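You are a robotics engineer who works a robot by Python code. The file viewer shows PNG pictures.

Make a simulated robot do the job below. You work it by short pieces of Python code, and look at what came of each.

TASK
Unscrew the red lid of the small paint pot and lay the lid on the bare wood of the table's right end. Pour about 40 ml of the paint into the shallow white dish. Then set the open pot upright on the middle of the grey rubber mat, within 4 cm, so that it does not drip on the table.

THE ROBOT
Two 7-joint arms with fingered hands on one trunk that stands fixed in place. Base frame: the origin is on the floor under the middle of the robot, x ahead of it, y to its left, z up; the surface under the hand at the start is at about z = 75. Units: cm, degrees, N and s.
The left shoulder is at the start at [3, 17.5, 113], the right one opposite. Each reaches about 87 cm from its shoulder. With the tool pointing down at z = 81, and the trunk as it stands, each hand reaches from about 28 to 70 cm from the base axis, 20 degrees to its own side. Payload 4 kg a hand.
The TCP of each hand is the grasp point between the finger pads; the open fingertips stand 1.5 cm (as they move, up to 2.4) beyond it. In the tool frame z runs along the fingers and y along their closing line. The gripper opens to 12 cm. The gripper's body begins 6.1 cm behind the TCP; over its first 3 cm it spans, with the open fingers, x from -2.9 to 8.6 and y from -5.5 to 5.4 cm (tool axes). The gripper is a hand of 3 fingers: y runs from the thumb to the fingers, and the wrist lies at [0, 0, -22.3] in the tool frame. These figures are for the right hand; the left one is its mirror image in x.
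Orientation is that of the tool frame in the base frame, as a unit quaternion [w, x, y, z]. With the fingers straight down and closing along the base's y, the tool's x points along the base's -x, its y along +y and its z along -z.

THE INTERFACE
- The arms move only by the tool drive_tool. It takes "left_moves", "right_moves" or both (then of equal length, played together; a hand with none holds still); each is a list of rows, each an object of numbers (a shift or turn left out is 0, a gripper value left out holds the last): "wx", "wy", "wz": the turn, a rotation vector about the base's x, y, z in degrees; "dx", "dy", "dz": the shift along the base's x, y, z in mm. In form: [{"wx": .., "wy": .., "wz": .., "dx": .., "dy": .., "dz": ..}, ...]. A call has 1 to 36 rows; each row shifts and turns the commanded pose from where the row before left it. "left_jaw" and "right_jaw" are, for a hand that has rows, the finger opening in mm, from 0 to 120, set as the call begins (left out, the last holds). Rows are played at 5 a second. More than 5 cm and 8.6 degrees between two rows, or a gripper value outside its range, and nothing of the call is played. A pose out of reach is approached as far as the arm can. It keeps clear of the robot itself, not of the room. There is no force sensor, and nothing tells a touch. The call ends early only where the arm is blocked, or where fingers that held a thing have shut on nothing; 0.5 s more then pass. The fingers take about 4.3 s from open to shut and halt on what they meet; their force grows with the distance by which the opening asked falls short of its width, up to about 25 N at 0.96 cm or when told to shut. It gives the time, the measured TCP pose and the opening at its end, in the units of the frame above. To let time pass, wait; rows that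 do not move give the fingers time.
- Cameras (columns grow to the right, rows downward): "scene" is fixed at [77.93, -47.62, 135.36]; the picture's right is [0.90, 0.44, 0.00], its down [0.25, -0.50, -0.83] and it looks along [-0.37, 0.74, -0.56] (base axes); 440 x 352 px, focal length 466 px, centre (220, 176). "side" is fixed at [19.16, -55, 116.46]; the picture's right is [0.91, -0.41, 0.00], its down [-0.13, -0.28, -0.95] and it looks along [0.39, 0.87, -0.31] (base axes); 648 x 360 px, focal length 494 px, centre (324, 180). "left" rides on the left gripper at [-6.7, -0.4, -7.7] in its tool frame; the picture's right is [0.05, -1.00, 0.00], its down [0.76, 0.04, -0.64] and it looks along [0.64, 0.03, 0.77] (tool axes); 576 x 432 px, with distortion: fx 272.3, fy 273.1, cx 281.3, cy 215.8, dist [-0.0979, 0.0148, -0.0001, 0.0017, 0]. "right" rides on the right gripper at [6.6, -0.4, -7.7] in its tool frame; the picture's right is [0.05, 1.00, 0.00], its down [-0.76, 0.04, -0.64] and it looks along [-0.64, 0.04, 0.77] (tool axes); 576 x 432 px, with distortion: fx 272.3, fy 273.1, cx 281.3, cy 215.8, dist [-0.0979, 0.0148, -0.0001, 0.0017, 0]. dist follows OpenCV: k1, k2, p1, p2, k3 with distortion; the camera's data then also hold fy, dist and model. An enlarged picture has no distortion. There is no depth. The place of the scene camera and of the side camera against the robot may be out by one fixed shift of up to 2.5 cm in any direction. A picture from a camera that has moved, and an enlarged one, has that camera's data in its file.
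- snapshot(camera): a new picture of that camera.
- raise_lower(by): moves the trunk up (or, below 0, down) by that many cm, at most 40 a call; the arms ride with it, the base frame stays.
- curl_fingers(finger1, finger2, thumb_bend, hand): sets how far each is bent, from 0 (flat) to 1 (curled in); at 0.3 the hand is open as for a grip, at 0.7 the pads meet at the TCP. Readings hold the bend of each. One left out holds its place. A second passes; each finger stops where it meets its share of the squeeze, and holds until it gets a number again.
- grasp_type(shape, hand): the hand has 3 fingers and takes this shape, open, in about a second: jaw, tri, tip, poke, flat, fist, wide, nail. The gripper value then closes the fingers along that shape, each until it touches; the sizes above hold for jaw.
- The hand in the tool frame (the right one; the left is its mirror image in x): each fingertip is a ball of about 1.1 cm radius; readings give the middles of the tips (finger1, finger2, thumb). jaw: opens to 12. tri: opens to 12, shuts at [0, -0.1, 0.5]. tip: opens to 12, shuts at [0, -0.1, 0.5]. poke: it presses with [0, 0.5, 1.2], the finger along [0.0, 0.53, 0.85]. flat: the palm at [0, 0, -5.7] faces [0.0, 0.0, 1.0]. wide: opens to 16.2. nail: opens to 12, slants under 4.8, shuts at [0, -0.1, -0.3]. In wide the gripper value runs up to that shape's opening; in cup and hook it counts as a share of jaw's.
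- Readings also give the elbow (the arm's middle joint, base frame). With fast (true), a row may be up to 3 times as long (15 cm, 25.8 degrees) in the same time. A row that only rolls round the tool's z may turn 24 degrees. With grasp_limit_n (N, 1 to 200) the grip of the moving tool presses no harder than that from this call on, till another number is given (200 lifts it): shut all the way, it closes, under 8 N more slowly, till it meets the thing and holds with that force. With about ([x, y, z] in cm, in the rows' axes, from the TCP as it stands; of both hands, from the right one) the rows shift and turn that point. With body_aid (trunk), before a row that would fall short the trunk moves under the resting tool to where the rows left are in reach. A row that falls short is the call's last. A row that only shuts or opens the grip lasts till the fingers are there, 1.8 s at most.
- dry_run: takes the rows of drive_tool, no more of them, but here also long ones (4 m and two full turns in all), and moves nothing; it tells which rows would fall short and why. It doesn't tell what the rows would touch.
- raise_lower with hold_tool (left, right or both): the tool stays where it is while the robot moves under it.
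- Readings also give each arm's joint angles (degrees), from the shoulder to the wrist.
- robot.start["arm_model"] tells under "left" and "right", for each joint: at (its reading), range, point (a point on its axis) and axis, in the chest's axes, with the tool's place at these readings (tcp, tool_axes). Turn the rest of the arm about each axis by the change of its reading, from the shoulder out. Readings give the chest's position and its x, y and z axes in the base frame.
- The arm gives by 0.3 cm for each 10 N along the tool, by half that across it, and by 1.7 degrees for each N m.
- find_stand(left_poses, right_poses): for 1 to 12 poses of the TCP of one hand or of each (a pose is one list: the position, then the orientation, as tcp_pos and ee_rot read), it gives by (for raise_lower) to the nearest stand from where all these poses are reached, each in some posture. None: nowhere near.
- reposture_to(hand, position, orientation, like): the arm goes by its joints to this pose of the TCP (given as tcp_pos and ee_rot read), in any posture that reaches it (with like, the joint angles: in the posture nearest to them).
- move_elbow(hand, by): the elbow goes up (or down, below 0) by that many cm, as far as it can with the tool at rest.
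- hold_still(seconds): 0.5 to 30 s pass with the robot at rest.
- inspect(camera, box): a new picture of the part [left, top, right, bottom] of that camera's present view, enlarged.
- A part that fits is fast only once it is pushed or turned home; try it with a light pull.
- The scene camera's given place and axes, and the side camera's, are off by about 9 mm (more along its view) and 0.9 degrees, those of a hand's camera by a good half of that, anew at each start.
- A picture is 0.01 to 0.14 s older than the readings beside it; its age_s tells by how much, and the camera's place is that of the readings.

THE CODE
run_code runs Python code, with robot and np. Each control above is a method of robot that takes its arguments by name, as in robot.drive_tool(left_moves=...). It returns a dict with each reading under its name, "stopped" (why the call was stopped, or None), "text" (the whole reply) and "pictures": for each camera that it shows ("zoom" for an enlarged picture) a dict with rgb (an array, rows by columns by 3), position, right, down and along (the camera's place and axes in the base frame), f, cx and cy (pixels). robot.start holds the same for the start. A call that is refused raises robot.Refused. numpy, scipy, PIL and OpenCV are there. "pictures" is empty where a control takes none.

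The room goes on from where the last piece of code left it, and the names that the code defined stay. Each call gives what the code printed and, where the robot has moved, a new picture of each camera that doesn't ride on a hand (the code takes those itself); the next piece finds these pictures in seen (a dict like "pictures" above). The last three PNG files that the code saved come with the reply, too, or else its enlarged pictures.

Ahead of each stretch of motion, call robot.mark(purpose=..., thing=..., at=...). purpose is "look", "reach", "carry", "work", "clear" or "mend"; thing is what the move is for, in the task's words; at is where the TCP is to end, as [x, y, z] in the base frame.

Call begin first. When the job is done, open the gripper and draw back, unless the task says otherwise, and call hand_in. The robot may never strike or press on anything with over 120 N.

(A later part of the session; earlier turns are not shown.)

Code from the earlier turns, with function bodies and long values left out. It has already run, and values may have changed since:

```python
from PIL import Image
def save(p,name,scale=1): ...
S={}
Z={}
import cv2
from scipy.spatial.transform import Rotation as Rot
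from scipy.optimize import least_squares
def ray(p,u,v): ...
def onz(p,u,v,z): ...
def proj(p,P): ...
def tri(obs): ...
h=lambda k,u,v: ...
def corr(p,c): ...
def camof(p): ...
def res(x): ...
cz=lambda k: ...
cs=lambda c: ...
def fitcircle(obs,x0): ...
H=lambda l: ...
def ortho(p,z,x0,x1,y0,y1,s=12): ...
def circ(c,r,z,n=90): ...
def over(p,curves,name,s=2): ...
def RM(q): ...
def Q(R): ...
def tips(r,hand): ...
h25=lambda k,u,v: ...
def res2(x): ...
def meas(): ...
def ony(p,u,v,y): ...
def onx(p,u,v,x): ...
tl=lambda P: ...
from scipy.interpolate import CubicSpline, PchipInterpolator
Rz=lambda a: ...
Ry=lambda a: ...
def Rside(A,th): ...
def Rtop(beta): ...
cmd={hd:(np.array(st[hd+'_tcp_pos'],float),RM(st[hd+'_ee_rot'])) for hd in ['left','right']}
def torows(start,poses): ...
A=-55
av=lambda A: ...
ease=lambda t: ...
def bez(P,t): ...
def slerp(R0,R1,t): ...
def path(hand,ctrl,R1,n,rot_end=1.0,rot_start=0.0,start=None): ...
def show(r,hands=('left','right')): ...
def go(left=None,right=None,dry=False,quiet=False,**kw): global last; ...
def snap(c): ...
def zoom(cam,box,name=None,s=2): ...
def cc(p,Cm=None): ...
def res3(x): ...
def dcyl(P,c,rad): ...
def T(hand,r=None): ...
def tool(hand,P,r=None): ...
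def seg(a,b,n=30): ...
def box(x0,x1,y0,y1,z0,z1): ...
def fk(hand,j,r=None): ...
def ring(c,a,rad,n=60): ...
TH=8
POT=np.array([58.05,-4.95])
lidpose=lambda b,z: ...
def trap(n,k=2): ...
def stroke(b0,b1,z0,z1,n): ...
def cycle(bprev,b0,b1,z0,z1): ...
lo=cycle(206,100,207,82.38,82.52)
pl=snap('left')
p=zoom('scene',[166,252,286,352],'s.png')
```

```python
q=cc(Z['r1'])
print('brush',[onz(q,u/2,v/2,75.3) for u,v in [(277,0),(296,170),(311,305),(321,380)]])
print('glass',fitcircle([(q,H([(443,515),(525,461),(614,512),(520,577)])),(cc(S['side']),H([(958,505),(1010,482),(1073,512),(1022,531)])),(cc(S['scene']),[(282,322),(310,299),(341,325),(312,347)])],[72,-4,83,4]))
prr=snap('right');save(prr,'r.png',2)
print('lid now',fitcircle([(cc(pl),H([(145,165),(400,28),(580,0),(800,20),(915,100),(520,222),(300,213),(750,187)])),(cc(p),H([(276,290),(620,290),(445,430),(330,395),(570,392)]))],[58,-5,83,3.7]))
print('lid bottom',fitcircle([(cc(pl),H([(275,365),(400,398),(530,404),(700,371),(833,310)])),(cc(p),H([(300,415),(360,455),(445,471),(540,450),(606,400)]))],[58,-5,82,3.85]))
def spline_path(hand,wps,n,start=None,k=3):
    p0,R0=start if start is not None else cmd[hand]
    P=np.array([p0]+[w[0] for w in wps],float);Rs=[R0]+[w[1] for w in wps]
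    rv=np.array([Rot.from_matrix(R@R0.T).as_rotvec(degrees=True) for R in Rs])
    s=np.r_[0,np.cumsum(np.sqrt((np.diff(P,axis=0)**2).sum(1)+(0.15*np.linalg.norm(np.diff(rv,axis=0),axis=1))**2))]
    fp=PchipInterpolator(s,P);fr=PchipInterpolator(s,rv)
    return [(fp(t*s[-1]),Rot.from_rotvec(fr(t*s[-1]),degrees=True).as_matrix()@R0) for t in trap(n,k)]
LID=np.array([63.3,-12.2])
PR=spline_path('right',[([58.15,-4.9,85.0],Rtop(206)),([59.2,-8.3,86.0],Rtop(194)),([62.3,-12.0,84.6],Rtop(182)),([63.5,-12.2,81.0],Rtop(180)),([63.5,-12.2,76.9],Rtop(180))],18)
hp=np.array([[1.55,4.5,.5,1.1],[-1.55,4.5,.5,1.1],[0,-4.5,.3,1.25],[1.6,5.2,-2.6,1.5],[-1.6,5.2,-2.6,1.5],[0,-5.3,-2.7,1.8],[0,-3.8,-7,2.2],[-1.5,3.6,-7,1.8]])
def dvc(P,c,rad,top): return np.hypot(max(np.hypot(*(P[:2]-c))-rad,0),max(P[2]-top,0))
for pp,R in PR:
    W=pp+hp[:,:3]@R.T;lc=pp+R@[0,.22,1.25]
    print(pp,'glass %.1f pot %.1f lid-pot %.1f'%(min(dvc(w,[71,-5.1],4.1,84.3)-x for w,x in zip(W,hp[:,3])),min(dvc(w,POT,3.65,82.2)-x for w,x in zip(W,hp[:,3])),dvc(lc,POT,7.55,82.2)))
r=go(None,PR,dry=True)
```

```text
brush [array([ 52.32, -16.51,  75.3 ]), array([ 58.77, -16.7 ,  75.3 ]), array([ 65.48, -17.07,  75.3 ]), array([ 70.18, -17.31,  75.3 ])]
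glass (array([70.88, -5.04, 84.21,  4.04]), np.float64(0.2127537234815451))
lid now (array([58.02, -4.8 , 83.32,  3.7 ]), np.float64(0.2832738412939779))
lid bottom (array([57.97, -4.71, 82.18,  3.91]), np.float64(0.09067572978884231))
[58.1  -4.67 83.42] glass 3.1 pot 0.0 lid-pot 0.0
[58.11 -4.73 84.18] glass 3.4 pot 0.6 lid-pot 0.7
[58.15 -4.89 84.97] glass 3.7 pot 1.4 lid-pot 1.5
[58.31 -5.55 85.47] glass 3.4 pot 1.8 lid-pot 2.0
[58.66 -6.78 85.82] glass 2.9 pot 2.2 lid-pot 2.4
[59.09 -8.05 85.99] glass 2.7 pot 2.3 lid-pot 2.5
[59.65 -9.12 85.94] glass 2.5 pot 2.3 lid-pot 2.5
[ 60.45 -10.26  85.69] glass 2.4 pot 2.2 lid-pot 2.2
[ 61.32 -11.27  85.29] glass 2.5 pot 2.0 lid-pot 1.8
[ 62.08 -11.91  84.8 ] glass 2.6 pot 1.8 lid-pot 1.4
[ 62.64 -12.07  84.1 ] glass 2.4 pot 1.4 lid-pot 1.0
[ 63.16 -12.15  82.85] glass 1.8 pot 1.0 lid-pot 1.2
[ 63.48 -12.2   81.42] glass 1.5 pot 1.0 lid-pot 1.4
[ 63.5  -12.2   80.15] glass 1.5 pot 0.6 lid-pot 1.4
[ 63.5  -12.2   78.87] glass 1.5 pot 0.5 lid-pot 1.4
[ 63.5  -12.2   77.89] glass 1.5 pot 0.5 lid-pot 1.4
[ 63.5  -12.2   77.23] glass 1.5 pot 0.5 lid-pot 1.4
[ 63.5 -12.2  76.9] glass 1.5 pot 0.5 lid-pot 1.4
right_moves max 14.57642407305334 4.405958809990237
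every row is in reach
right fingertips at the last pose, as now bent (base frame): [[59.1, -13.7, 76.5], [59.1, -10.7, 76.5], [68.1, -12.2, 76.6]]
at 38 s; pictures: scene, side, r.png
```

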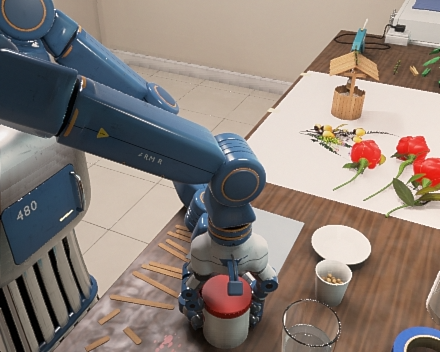

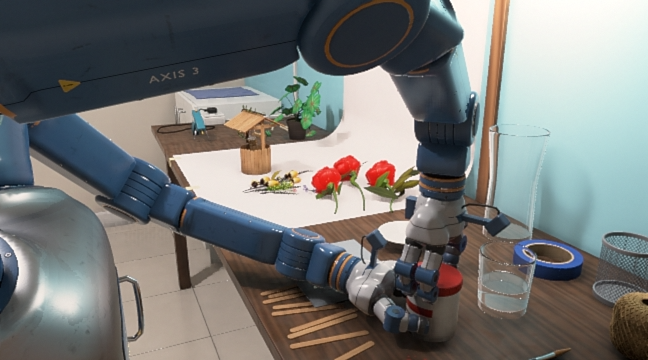

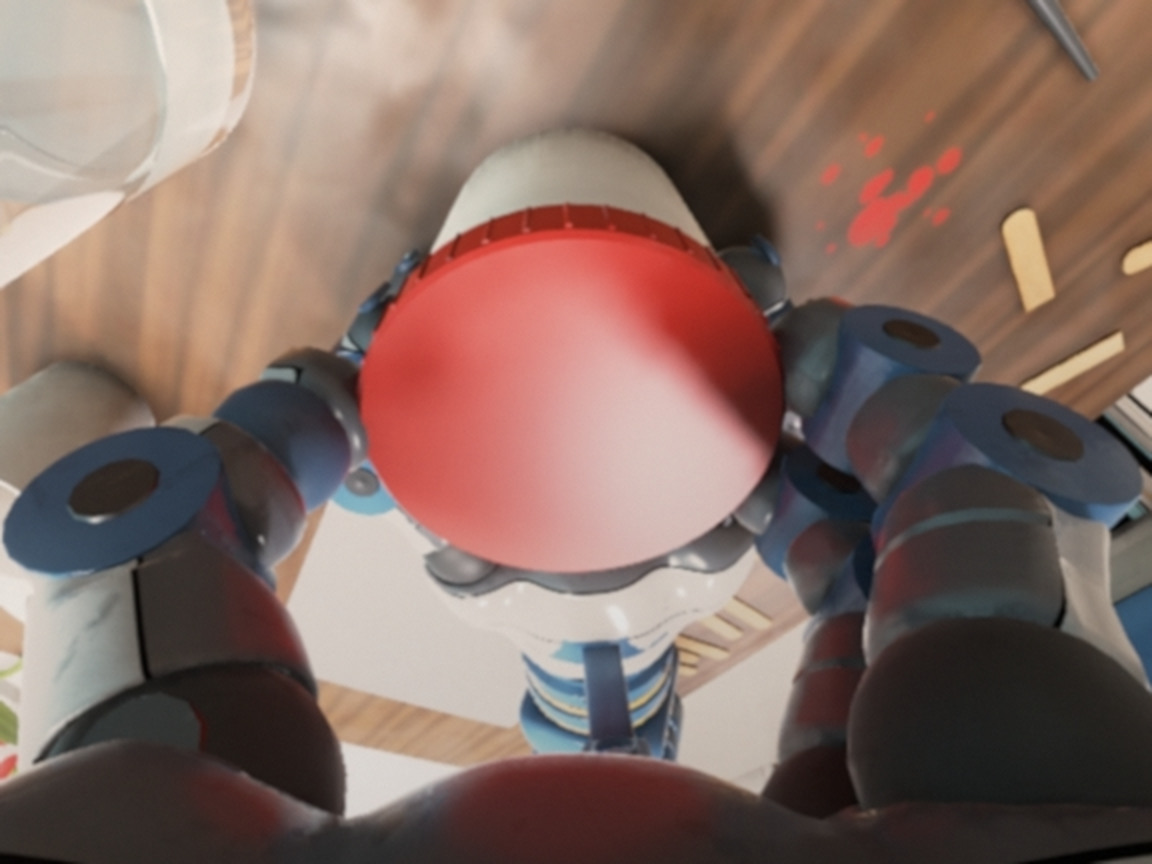

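```python
PR=spline_path('right',[([58.15,-4.9,85.0],Rtop(206)),([59.2,-8.3,86.0],Rtop(196)),([62.3,-11.9,84.8],Rtop(187)),([63.5,-12.05,81.0],Rtop(185)),([63.5,-12.05,76.65],Rtop(185))],20)
robot.mark(purpose='carry',thing='red lid',at=[63.5,-12.05,76.65])
r=go(None,PR)
pl=snap('left');save(pl,'l.png',2);prr=snap('right');save(prr,'r.png',2);p=zoom('side',[390,250,570,360],'s.png')
```

```text
t 41.8 stopped None chest [-0.01, -0.04, 112.96]
left [57.68, -4.44, 77.9] err [-0.08  0.1   0.08] [-0.2  -0.13  0.16] w 6.39 bend [0.49, 0.49, 0.49] 
  tips [[-1.47, 4.3, 0.43], [1.53, 4.29, 0.5], [0.02, -4.43, 0.32]] 
  j [55.9, 118.5, 66.4, 82.2, -27.6, 11.9, -18.1] elbow [21.91, 32.09, 89.48]
right [63.61, -12.09, 76.71] err [ 0.11 -0.04  0.06] [ 0.08 -0.08  0.11] w 6.7 bend [0.47, 0.47, 0.48] 
  tips [[1.53, 4.53, 0.55], [-1.47, 4.51, 0.54], [0.02, -4.49, 0.24]] 
  j [7.7, 85.4, 23.1, 41.7, -50.2, 62.1, -163.1] elbow [36.21, -20.09, 111.22]
at 42 s; pictures: scene, side, l.png, r.png, s.png
```

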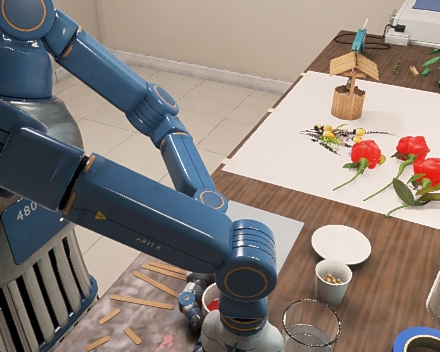

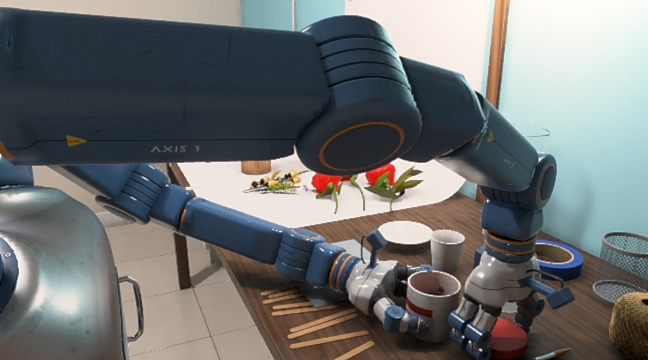

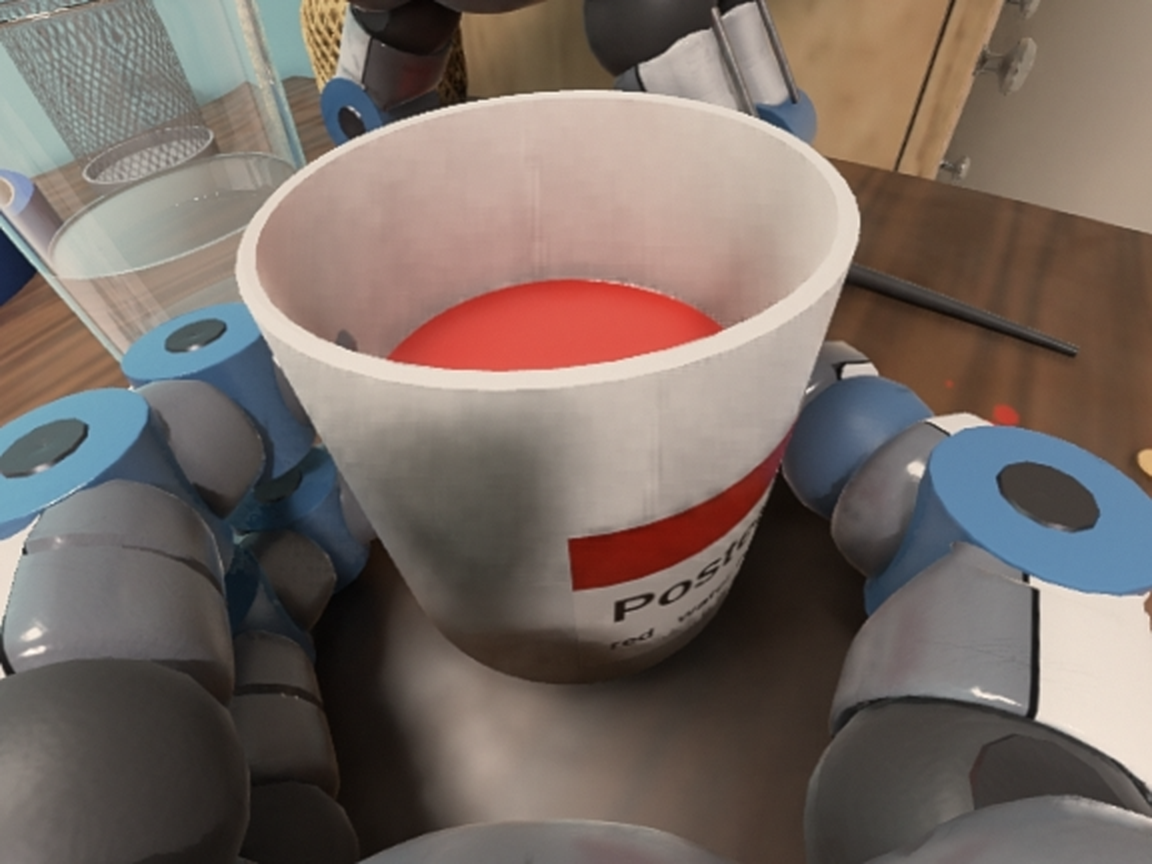

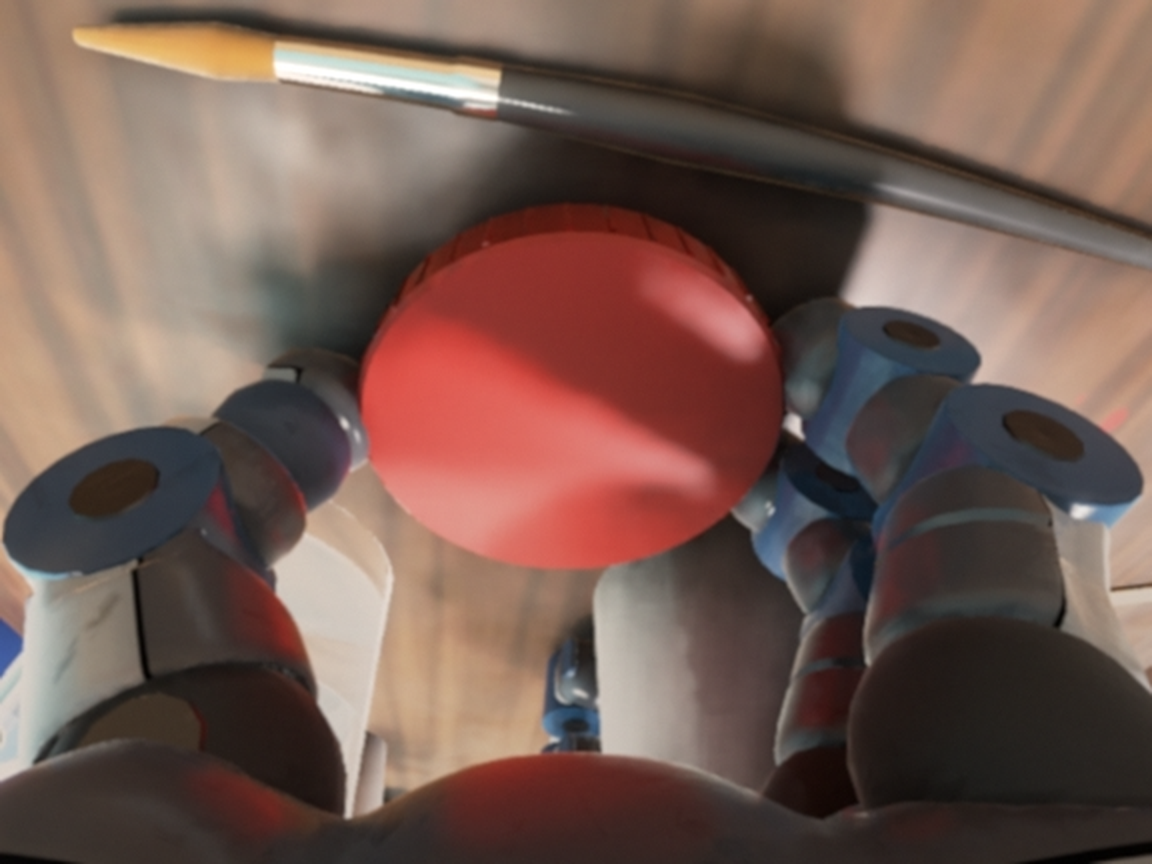

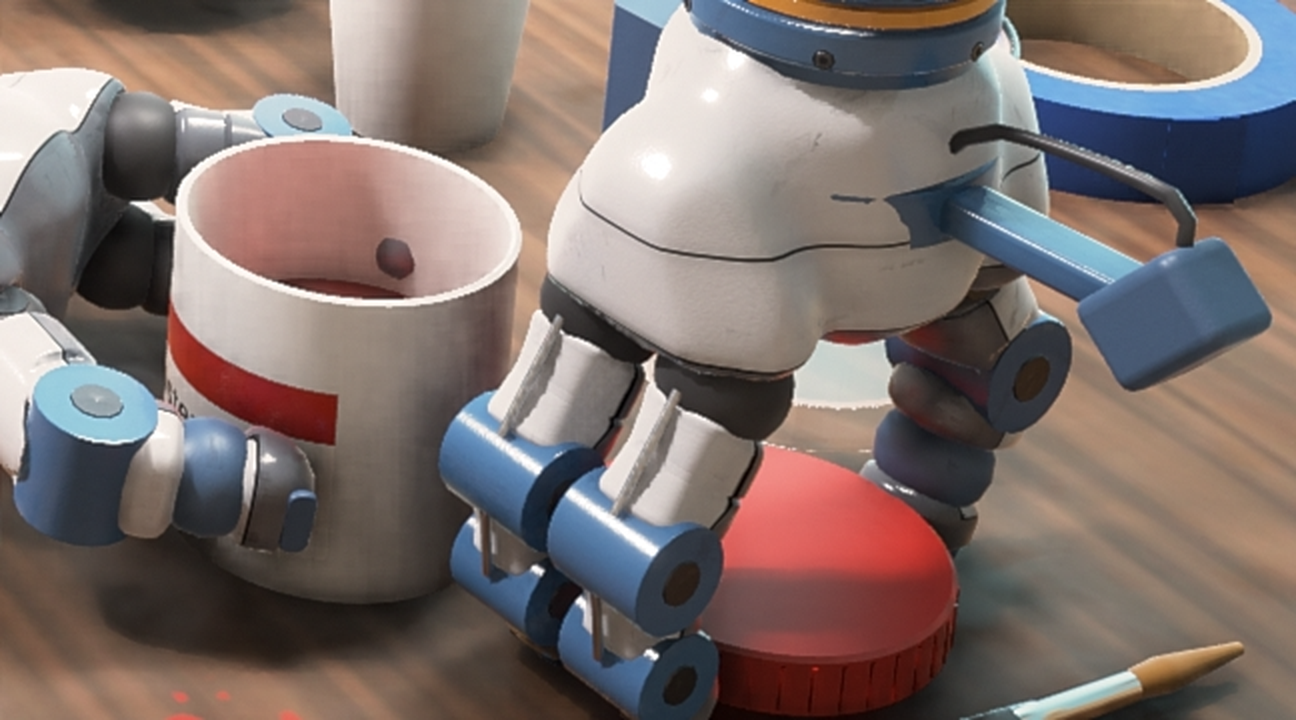

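```python
r=go(None,[(np.array([63.5,-12.05,76.4]),Rtop(185))],quiet=True);show(r,['right'])
robot.mark(purpose='clear',thing='red lid',at=[55,-16,95])
r=go(None,[cmd['right']],right_jaw=82)
prr=snap('right');save(prr,'r.png',2);p=zoom('side',[390,250,570,360],'s.png')
Z['in0']=zoom('left',[110,30,440,210],'l.png');r_in0=last;print({k:v for k,v in Z['in0'].items() if k!='rgb'})
Z['in0_side']=p
```

```text
t 42.2 stopped None chest [-0.04, -0.03, 112.96]
right [63.58, -12.08, 76.69] err [ 0.08 -0.03  0.29] [0.16 0.01 0.11] w 6.7 bend [0.47, 0.47, 0.48] 
  tips [[1.53, 4.53, 0.55], [-1.47, 4.51, 0.54], [0.02, -4.49, 0.24]] 
  j [7.7, 85.5, 23.1, 41.7, -50.2, 62.1, -163.1] elbow [36.21, -20.09, 111.22]
t 43.9 stopped None chest [-0.02, -0.03, 112.96]
left [57.68, -4.44, 77.9] err [-0.08  0.1   0.08] [-0.21 -0.12 -0.05] w 6.39 bend [0.49, 0.49, 0.49] 
  tips [[-1.47, 4.3, 0.43], [1.53, 4.29, 0.5], [0.02, -4.43, 0.32]] 
  j [55.9, 118.6, 66.4, 82.2, -27.6, 11.9, -18.1] elbow [21.59, 32.16, 89.4]
right [63.51, -12.11, 76.76] err [ 0.01 -0.06  0.36] [-0.01  0.16  0.03] w 8.43 bend [0.41, 0.4, 0.43] 
  tips [[1.6, 5.44, 0.47], [-1.49, 5.64, 0.32], [-0.1, -5.23, 0.32]] 
  j [7.6, 85.6, 23.0, 41.5, -50.2, 62.3, -163.1] elbow [36.3, -20.16, 111.55]
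{'position': array([53.61,  0.91, 85.49]), 'right': array([-0.82, -0.57, -0.05]), 'down': array([-0.39,  0.63, -0.67]), 'along': array([ 0.41, -0.53, -0.74]), 'f': 436.0, 'cx': 301.4, 'cy': 384.7, 'age_s': 0.023, 'cam': 'left'}
at 44 s; pictures: scene, side, r.png, s.png, l.png
```

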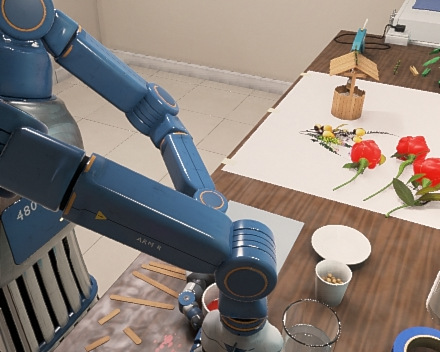

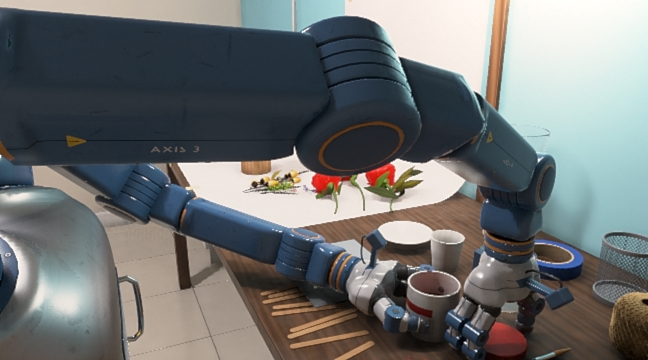

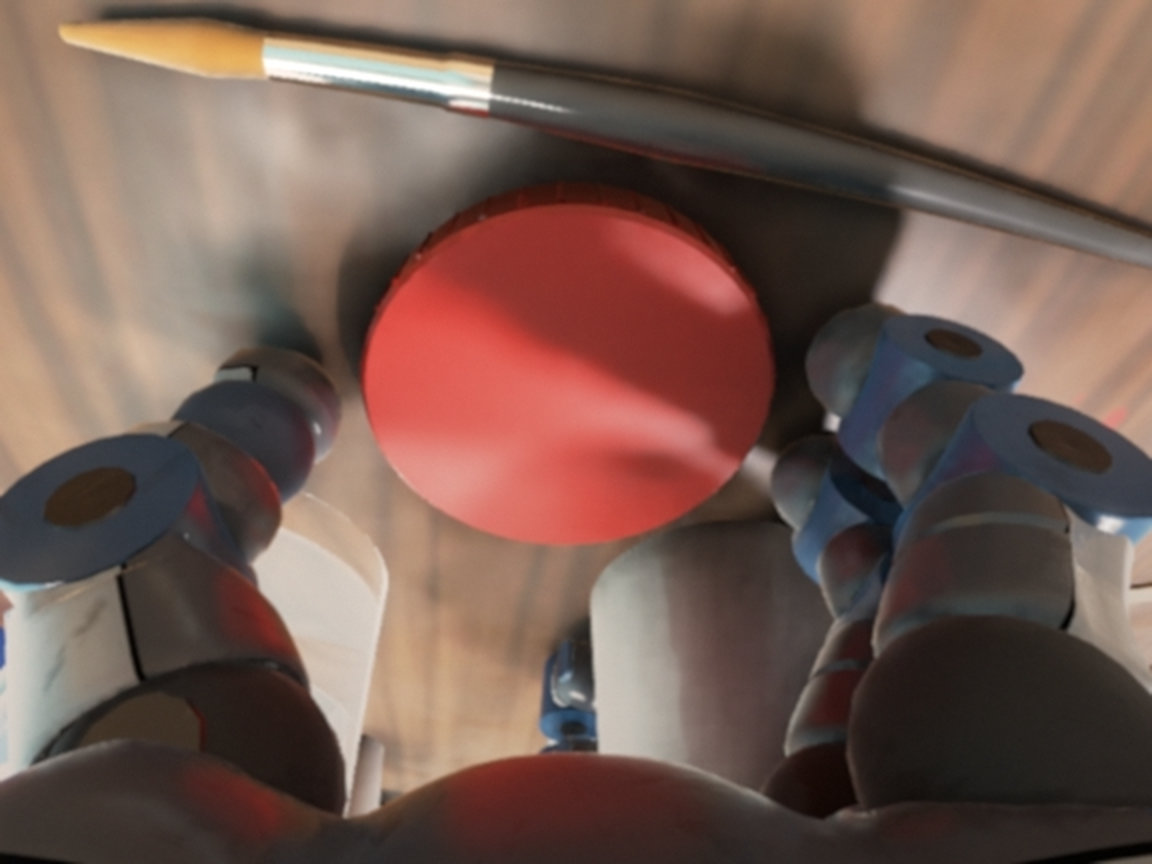

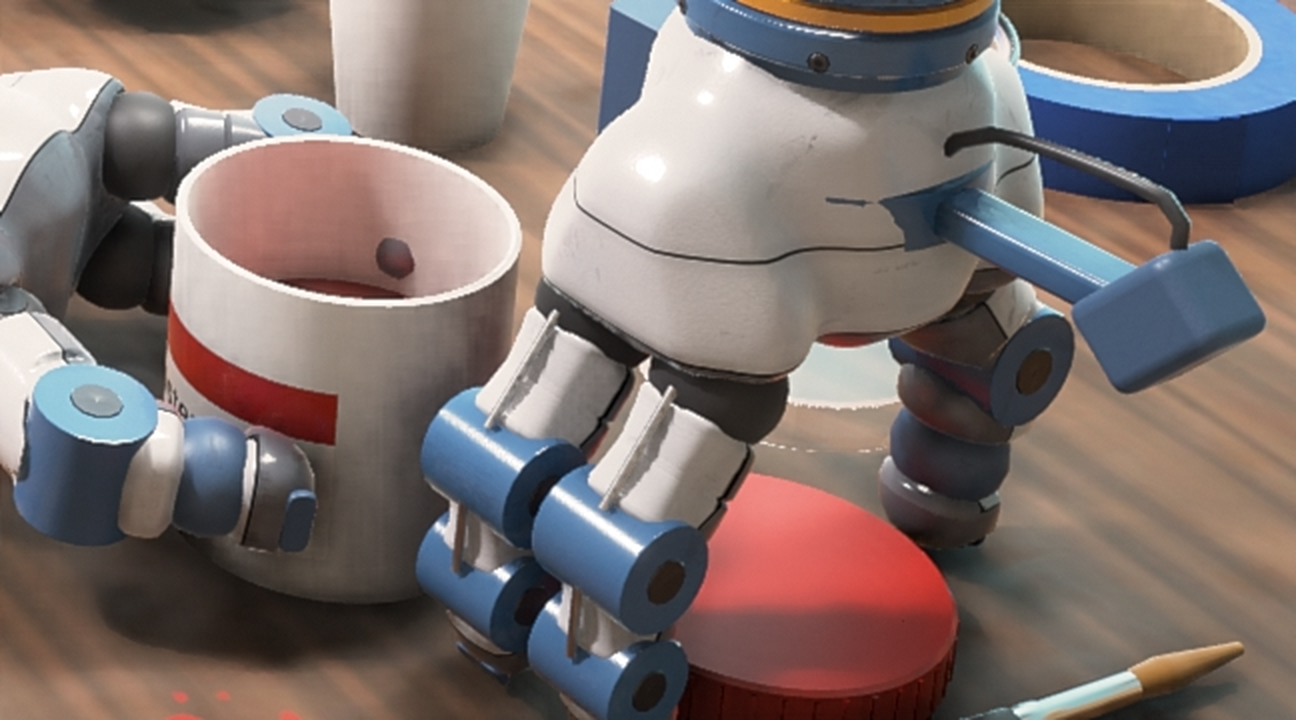

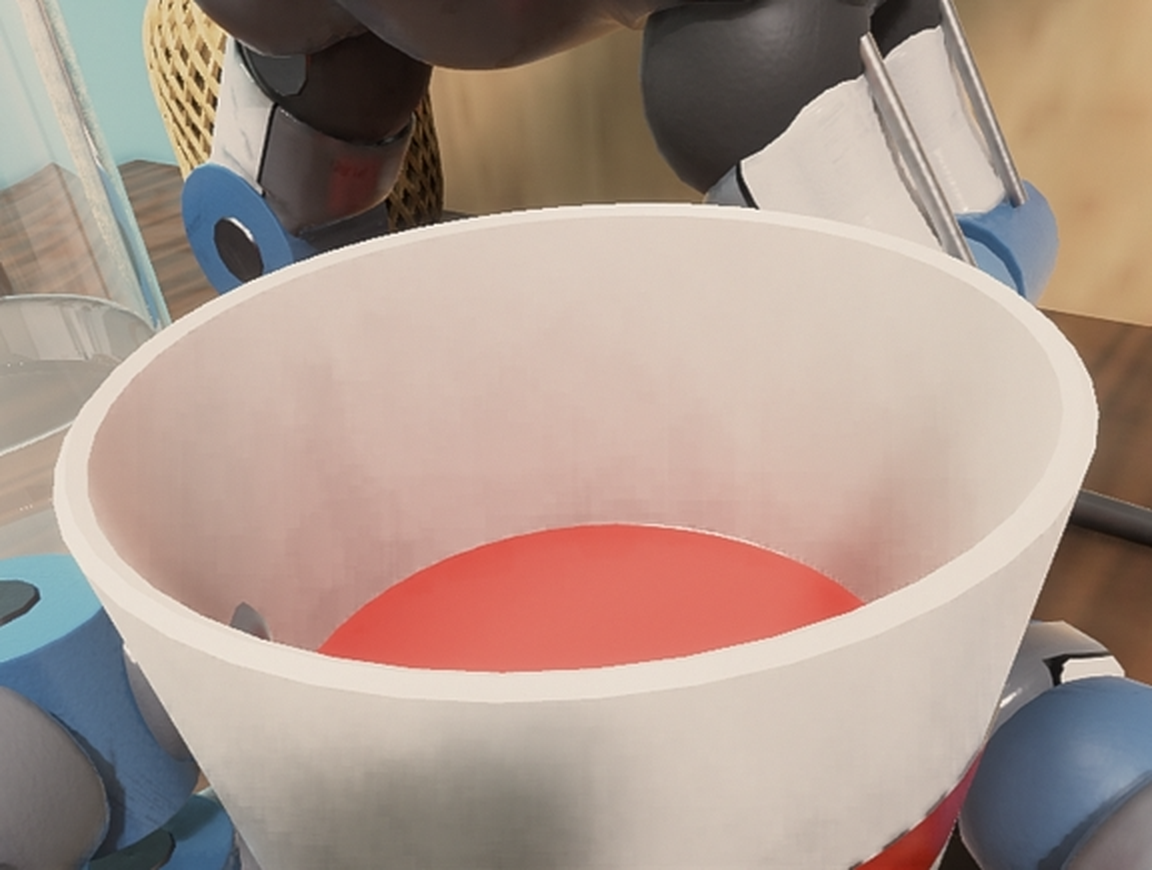

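```python
q=cc(Z['in0']);qs=cc(Z['in0_side'])
outer=H([(54,490),(90,398),(165,328),(300,262),(450,221),(650,203),(800,216),(960,262),(1060,333),(1098,420),(1050,520),(900,622),(700,685),(510,702),(300,684),(140,619),(75,553)])
inner=H([(88,475),(140,372),(300,273),(450,232),(650,215),(800,228),(950,272),(1040,345),(1062,410),(1000,519),(865,603),(700,654),(510,672),(320,653),(160,592)])
so=H([(175,205),(220,152),(320,135),(450,165),(522,238),(480,290),(380,305),(240,274)])
print('side only z=82.15',least_squares(lambda x:[np.hypot(*(onz(qs,u,v,82.15)[:2]-x[:2]))-x[2] for u,v in so],[58,-5,3.6]).x)
print('both',fitcircle([(q,outer),(qs,so)],[58,-5,82.1,3.6]))
def onplane(p,u,v,c,n):
    o,d=ray(p,u,v);return o+d*((c-o)@n)/(d@n)
def fit3(p,uv,rad,x0):
    nn=lambda x:np.array([x[3],x[4],1])/np.linalg.norm([x[3],x[4],1])
    s=least_squares(lambda x:[np.linalg.norm(onplane(p,u,v,x[:3],nn(x))-x[:3])-rad for u,v in uv],x0)
    return s.x[:3],nn(s.x),np.abs(s.fun).max()
RO=3.65
c,n,e=fit3(q,outer,RO,[58,-5,82.1,0,0]);print(c,n,e)
ri=[np.linalg.norm(onplane(q,u,v,c,n)-c) for u,v in inner];print(np.array(ri),np.mean(ri));RI=np.mean(ri)
def oncyl(p,u,v,c,n,rad):
    o,d=ray(p,u,v);o2=(o-c)-n*((o-c)@n);d2=d-n*(d@n)
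    a=d2@d2;b=2*o2@d2;k=o2@o2-rad**2;t=(-b+np.sqrt(b*b-4*a*k))/(2*a);return o+t*d
lev=H([(330,642),(400,583),(500,539),(610,524),(720,536),(800,565),(855,597)])
print('level below rim',np.array([(oncyl(q,u,v,c,n,RI)-c)@n for u,v in lev]))
print('side level',np.array([oncyl(qs,u,v,np.array([58.05,-4.9,82.15]),np.array([0,0,1.]),RI)[2]-82.15 for u,v in H([(290,280),(330,280),(370,286),(405,295)])]))
print('dish',fitcircle([(cc(Z['mat_side']),H([(718,118),(850,61),(890,190),(780,171),(1000,95),(1000,170),(760,74)])),(cc(Z['mat_scene']),H([(578,335),(688,263),(840,368),(760,437),(620,402),(800,300)]))],[68,22,78,6]))
Z['dish_side']=zoom('side',[365,210,455,270],'a.png');Z['dish_scene']=zoom('scene',[305,215,378,274],'b.png')
a=np.asarray(Z['dish_scene']['rgb']).astype(float).mean(2);m=np.median(a[130:200,170:270])
Image.fromarray(np.clip((cv2.GaussianBlur(a,(0,0),1.5)-m)*16+128,0,255).astype(np.uint8)).resize((880,704)).save('c.png')
```

```text
side only z=82.15 [57.84 -5.01  3.58]
both (array([58.05, -4.77, 82.01,  3.65]), np.float64(0.17626387726285087))
[58.08 -4.74 82.  ] [-0.    0.01  1.  ] 0.02387469783647811
[3.44 3.41 3.39 3.34 3.3  3.34 3.44 3.45 3.46 3.42 3.42 3.43 3.43 3.43
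 3.45] 3.410723081711945
level below rim [-3.65 -3.62 -3.6  -3.62 -3.63 -3.63 -3.58]
side level [-3.66 -3.66 -3.68 -3.67]
dish (array([69.9 , 20.36, 77.42,  5.52]), np.float64(0.08927859666869864))
at 44 s; pictures: a.png, b.png, c.png
```

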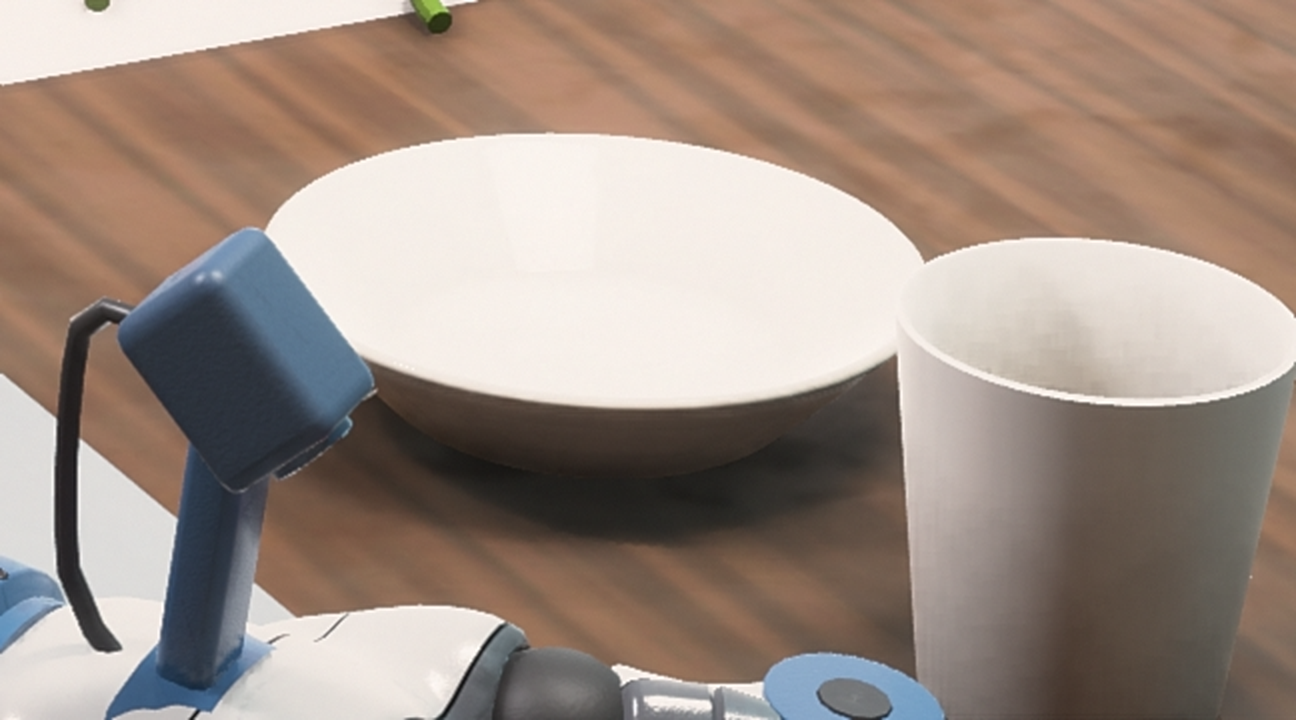

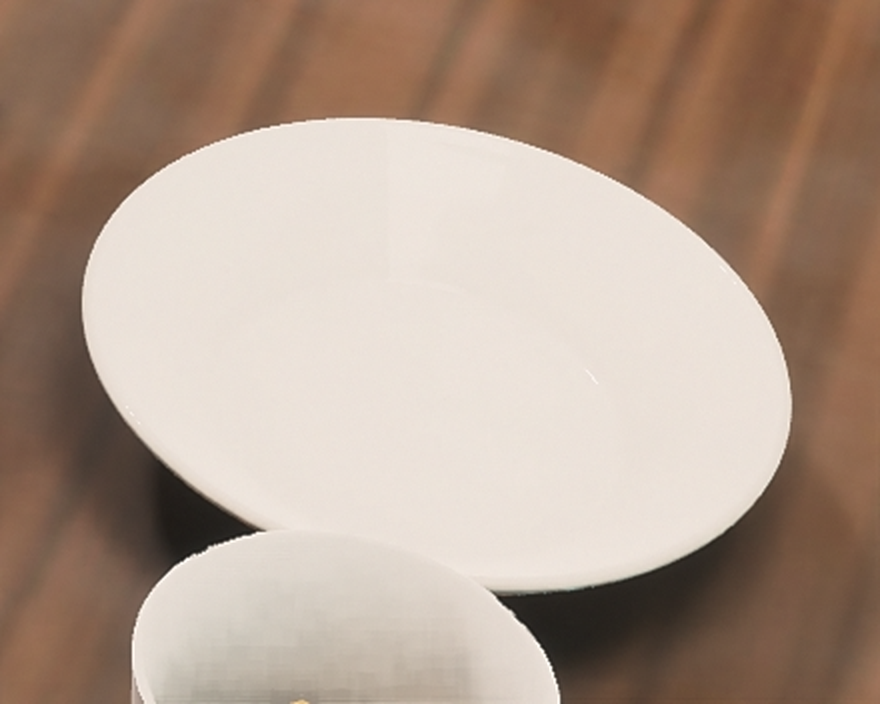

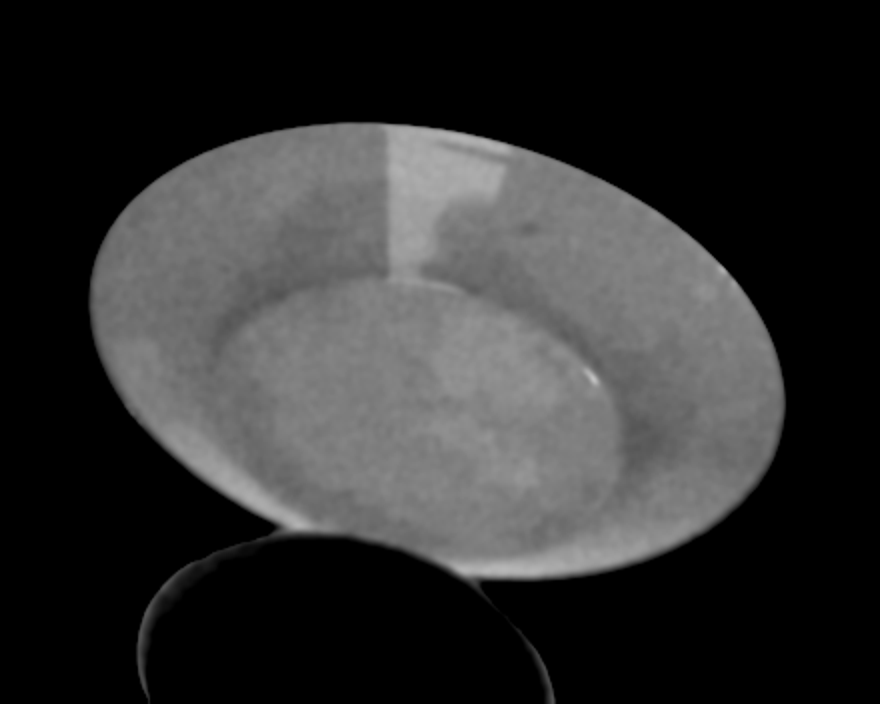

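```python
DISH=np.array([69.9,20.36])
qd=cc(Z['dish_scene']);qe=cc(Z['dish_side'])
rim_sc=H([(82,305),(140,187),(355,118),(600,175),(740,285),(792,405),(730,527),(530,593),(160,455)])
rim_sd=H([(266,229),(360,163),(550,133),(760,160),(900,228),(860,372),(630,409),(420,380)])
DR=fitcircle([(qd,rim_sc),(qe,rim_sd)],[70,20,77.4,5.5]);print(DR)
def fitz(p,uv,c): 
    s=least_squares(lambda x:[np.hypot(*(onz(p,u,v,x[0])[:2]-c))-x[1] for u,v in uv],[76,4]);return s.x,np.abs(s.fun).max()
Dsc=least_squares(lambda x:[np.hypot(*(onz(qd,u,v,77.4)[:2]-x[:2]))-x[2] for u,v in rim_sc],[70,20,5.5]).x
Dsd=least_squares(lambda x:[np.hypot(*(onz(qe,u,v,77.4)[:2]-x[:2]))-x[2] for u,v in rim_sd],[70,20,5.5]).x;print(Dsc,Dsd)
print('floor',fitz(qd,H([(214,370),(240,322),(300,290),(400,278),(500,303),(594,375),(625,440),(605,505)]),Dsc[:2]))
RI=3.41;HI=6.85
g=np.linspace(-RI,RI,801);wd=2*np.sqrt(np.maximum(RI**2-g**2,0))
def Vrem(al,head=0): return np.trapezoid(wd*np.clip(HI+head/np.cos(np.radians(al))-(RI-g)*np.tan(np.radians(al)),0,HI),g)
V0=np.pi*RI**2*(HI-3.6);print('V0',V0)
print([(a,round(V0-Vrem(a),1)) for a in range(44,68,2)])
pT,RT=T('left');c_t=(np.array([58.05,-4.85,82.1])-pT)@RT;n_t=np.array([0,0,1.])@RT
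f_t=av(A)@RT;lip_t=c_t+3.55*f_t
AP=-45
def pourpose(al,back=1.2,z=None):
    R=Rside(AP,TH+al)
    if z is None: z=77.5+1.0+min(7.15*np.cos(np.radians(al)),(5.5-back)/np.tan(np.radians(max(al,1))))
    return (np.r_[DISH,z]-back*av(AP)-R@lip_t,R)
for al in [0,20,35,45,52,60]: print(al,pourpose(al)[0])
PL=spline_path('left',[(cmd['left'][0]+[-0.1,0.4,2.5],Rside(A,TH)),([59.3,7,83],Rside(-52,TH)),([62.6,19.5,83.8],Rside(-47,TH+8)),pourpose(36)],26,k=4)
PR=spline_path('right',[([63.5,-12.1,80.0],Rtop(185)),([63.0,-13,85],Rtop(183)),([55,-16,95],Rtop(160))],17);PR+=[PR[-1]]*(len(PL)-len(PR))
tt=np.linspace(0,2*np.pi,72)[:,None];s_t=np.cross(n_t,f_t)
potpts=np.vstack([c_t-hh*n_t+3.65*(np.cos(tt)*f_t+np.sin(tt)*s_t) for hh in np.linspace(0,7.15,15)])
for pp,R in PL:
    W=pp+hp[:,:3]@R.T;B=pp+potpts@R.T
    print(pp,'tilt %.0f cup %.1f dish %.1f'%(np.degrees(np.arccos((R@n_t)[2])),min(dvc(w,[71,8.8],2.9,81.1)-x for w,x in zip(W,hp[:,3])),min(dvc(b,DISH,5.55,77.5) for b in B)))
r=go(PL,PR,dry=True)
```

```text
(array([69.95, 20.32, 77.42,  5.46]), np.float64(0.15400620982825952))
[69.96 20.31  5.43] [69.94 20.38  5.5 ]
floor (array([75.91,  3.2 ]), np.float64(0.06074939288286485))
V0 118.72494898942429
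[(44, np.float64(-11.2)), (46, np.float64(-2.5)), (48, np.float64(6.3)), (50, np.float64(15.0)), (52, np.float64(23.5)), (54, np.float64(31.6)), (56, np.float64(39.4)), (58, np.float64(46.9)), (60, np.float64(54.0)), (62, np.float64(60.7)), (64, np.float64(67.1)), (66, np.float64(73.1))]
0 [66.09 24.07 81.47]
20 [65.26 24.91 82.7 ]
35 [64.92 25.24 83.29]
45 [64.85 25.31 82.75]
52 [64.88 25.28 82.53]
60 [64.99 25.18 82.46]
[57.74 -4.53 78.18] tilt 0 cup 8.9 dish 18.7
[57.71 -4.46 78.93] tilt 0 cup 8.9 dish 18.7
[57.67 -4.29 79.9 ] tilt 0 cup 8.8 dish 18.5
[57.67 -3.95 80.58] tilt 0 cup 8.6 dish 18.2
[57.76 -3.08 81.16] tilt 0 cup 8.1 dish 17.4
[57.92 -1.76 81.65] tilt 0 cup 7.3 dish 16.2
[58.15 -0.13 82.04] tilt 0 cup 6.5 dish 14.7
[58.42  1.7  82.37] tilt 0 cup 5.8 dish 13.0
[58.71  3.59 82.63] tilt 0 cup 4.9 dish 11.3
[59.02  5.42 82.84] tilt 0 cup 4.3 dish 9.7
[59.31  7.06 83.01] tilt 0 cup 4.0 dish 8.3
[59.62  8.59 83.16] tilt 0 cup 4.1 dish 7.0
[59.96 10.15 83.3 ] tilt 1 cup 4.4 dish 5.8
[60.34 11.72 83.43] tilt 1 cup 5.1 dish 4.7
[60.75 13.29 83.55] tilt 2 cup 5.9 dish 3.8
[61.17 14.84 83.65] tilt 3 cup 6.9 dish 3.3
[61.61 16.34 83.72] tilt 5 cup 8.1 dish 3.1
[62.05 17.8  83.78] tilt 6 cup 9.2 dish 2.9
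[62.5  19.19 83.8 ] tilt 8 cup 9.8 dish 2.8
[62.95 20.5  83.78] tilt 10 cup 10.1 dish 2.6
[63.41 21.76 83.72] tilt 15 cup 10.5 dish 2.3
[63.9  22.97 83.62] tilt 21 cup 10.9 dish 1.8
[64.3  23.91 83.51] tilt 27 cup 11.3 dish 1.5
[64.6  24.59 83.42] tilt 32 cup 11.6 dish 1.2
[64.81 25.03 83.35] tilt 35 cup 11.9 dish 1.0
[64.91 25.25 83.32] tilt 36 cup 12.0 dish 1.0
left_moves max 19.319394612060265 6.290722209183952
right_moves max 16.95595670200012 3.575118949631089
every row is in reach
left fingertips at the last pose, as now bent (base frame): [[68.9, 27.3, 84.2], [67.4, 28.8, 82.0], [61.9, 22.0, 83.2]]
right fingertips at the last pose, as now bent (base frame): [[49.5, -15.6, 94.6], [50.3, -12.7, 94.7], [60.1, -17.8, 94.7]]
at 44 s; pictures: scene, side
```

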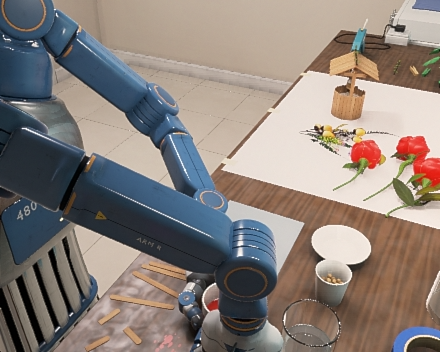

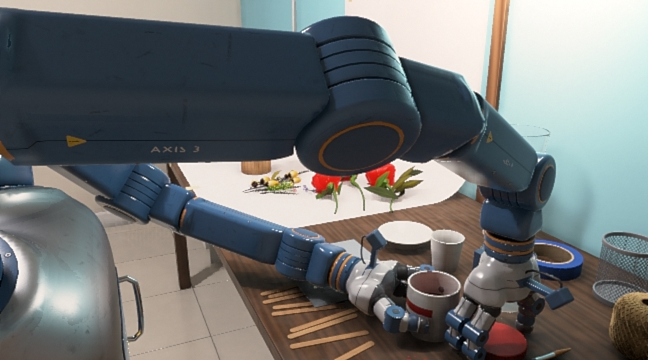

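```python
DISH=np.array([69.95,20.33])
PL=spline_path('left',[(cmd['left'][0]+[-0.15,0.5,2.5],Rside(A,TH)),([59.3,7,83],Rside(-52,TH+1)),([62.6,19.0,84.0],Rside(-47,TH+14)),pourpose(37)],30,k=5)
PR=spline_path('right',[([63.5,-12.1,80.0],Rtop(185)),([63.0,-13,85],Rtop(183)),([55,-16,95],Rtop(160))],17);PR+=[PR[-1]]*(len(PL)-len(PR))
r=go(PL+[pourpose(a) for a in (44,50,56,62)],PR+[PR[-1]]*4,dry=True)
if 'every row is in reach' in r['text']:
    robot.mark(purpose='carry',thing='open paint pot to the shallow white dish',at=[float(x) for x in PL[-1][0]])
    r=go(PL,PR)
    Z['in1']=zoom('left',[110,30,440,210],'l.png');p=zoom('side',[310,150,470,270],'s.png');p2=zoom('scene',[270,150,400,280],'t.png')
```

```text
left_moves max 16.52462614881807 6.999999999999987
right_moves max 16.95595670200012 3.575118949631089
every row is in reach
left fingertips at the last pose, as now bent (base frame): [[69.2, 27.1, 82.7], [67.2, 29.0, 81.6], [62.0, 21.9, 82.3]]
right fingertips at the last pose, as now bent (base frame): [[49.5, -15.6, 94.6], [50.3, -12.7, 94.7], [60.1, -17.8, 94.7]]
t 50.4 stopped None chest [0.03, -0.04, 113.04]
left [64.99, 25.13, 83.52] err [ 0.04 -0.1   0.18] [ 0.19 -0.27  0.06] w 6.39 bend [0.49, 0.48, 0.49] 
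  tips [[-1.6, 4.31, 0.45], [1.53, 4.29, 0.5], [0.02, -4.43, 0.32]] 
  j [44.5, 68.4, 38.0, 72.7, -16.2, 25.1, 18.3] elbow [27.36, 40.48, 114.96]
right [55.15, -15.9, 95.03] err [0.15 0.1  0.03] [-0.13  0.19  0.21] w 8.12 bend [0.42, 0.43, 0.43] 
  tips [[1.46, 5.22, 0.4], [-1.49, 5.17, 0.39], [-0.1, -5.23, 0.32]] 
  j [12.3, 48.4, 24.5, 84.3, -45.0, 61.2, -129.0] elbow [29.78, -28.24, 130.13]
at 52 s; pictures: scene, side, l.png, s.png, t.png
```

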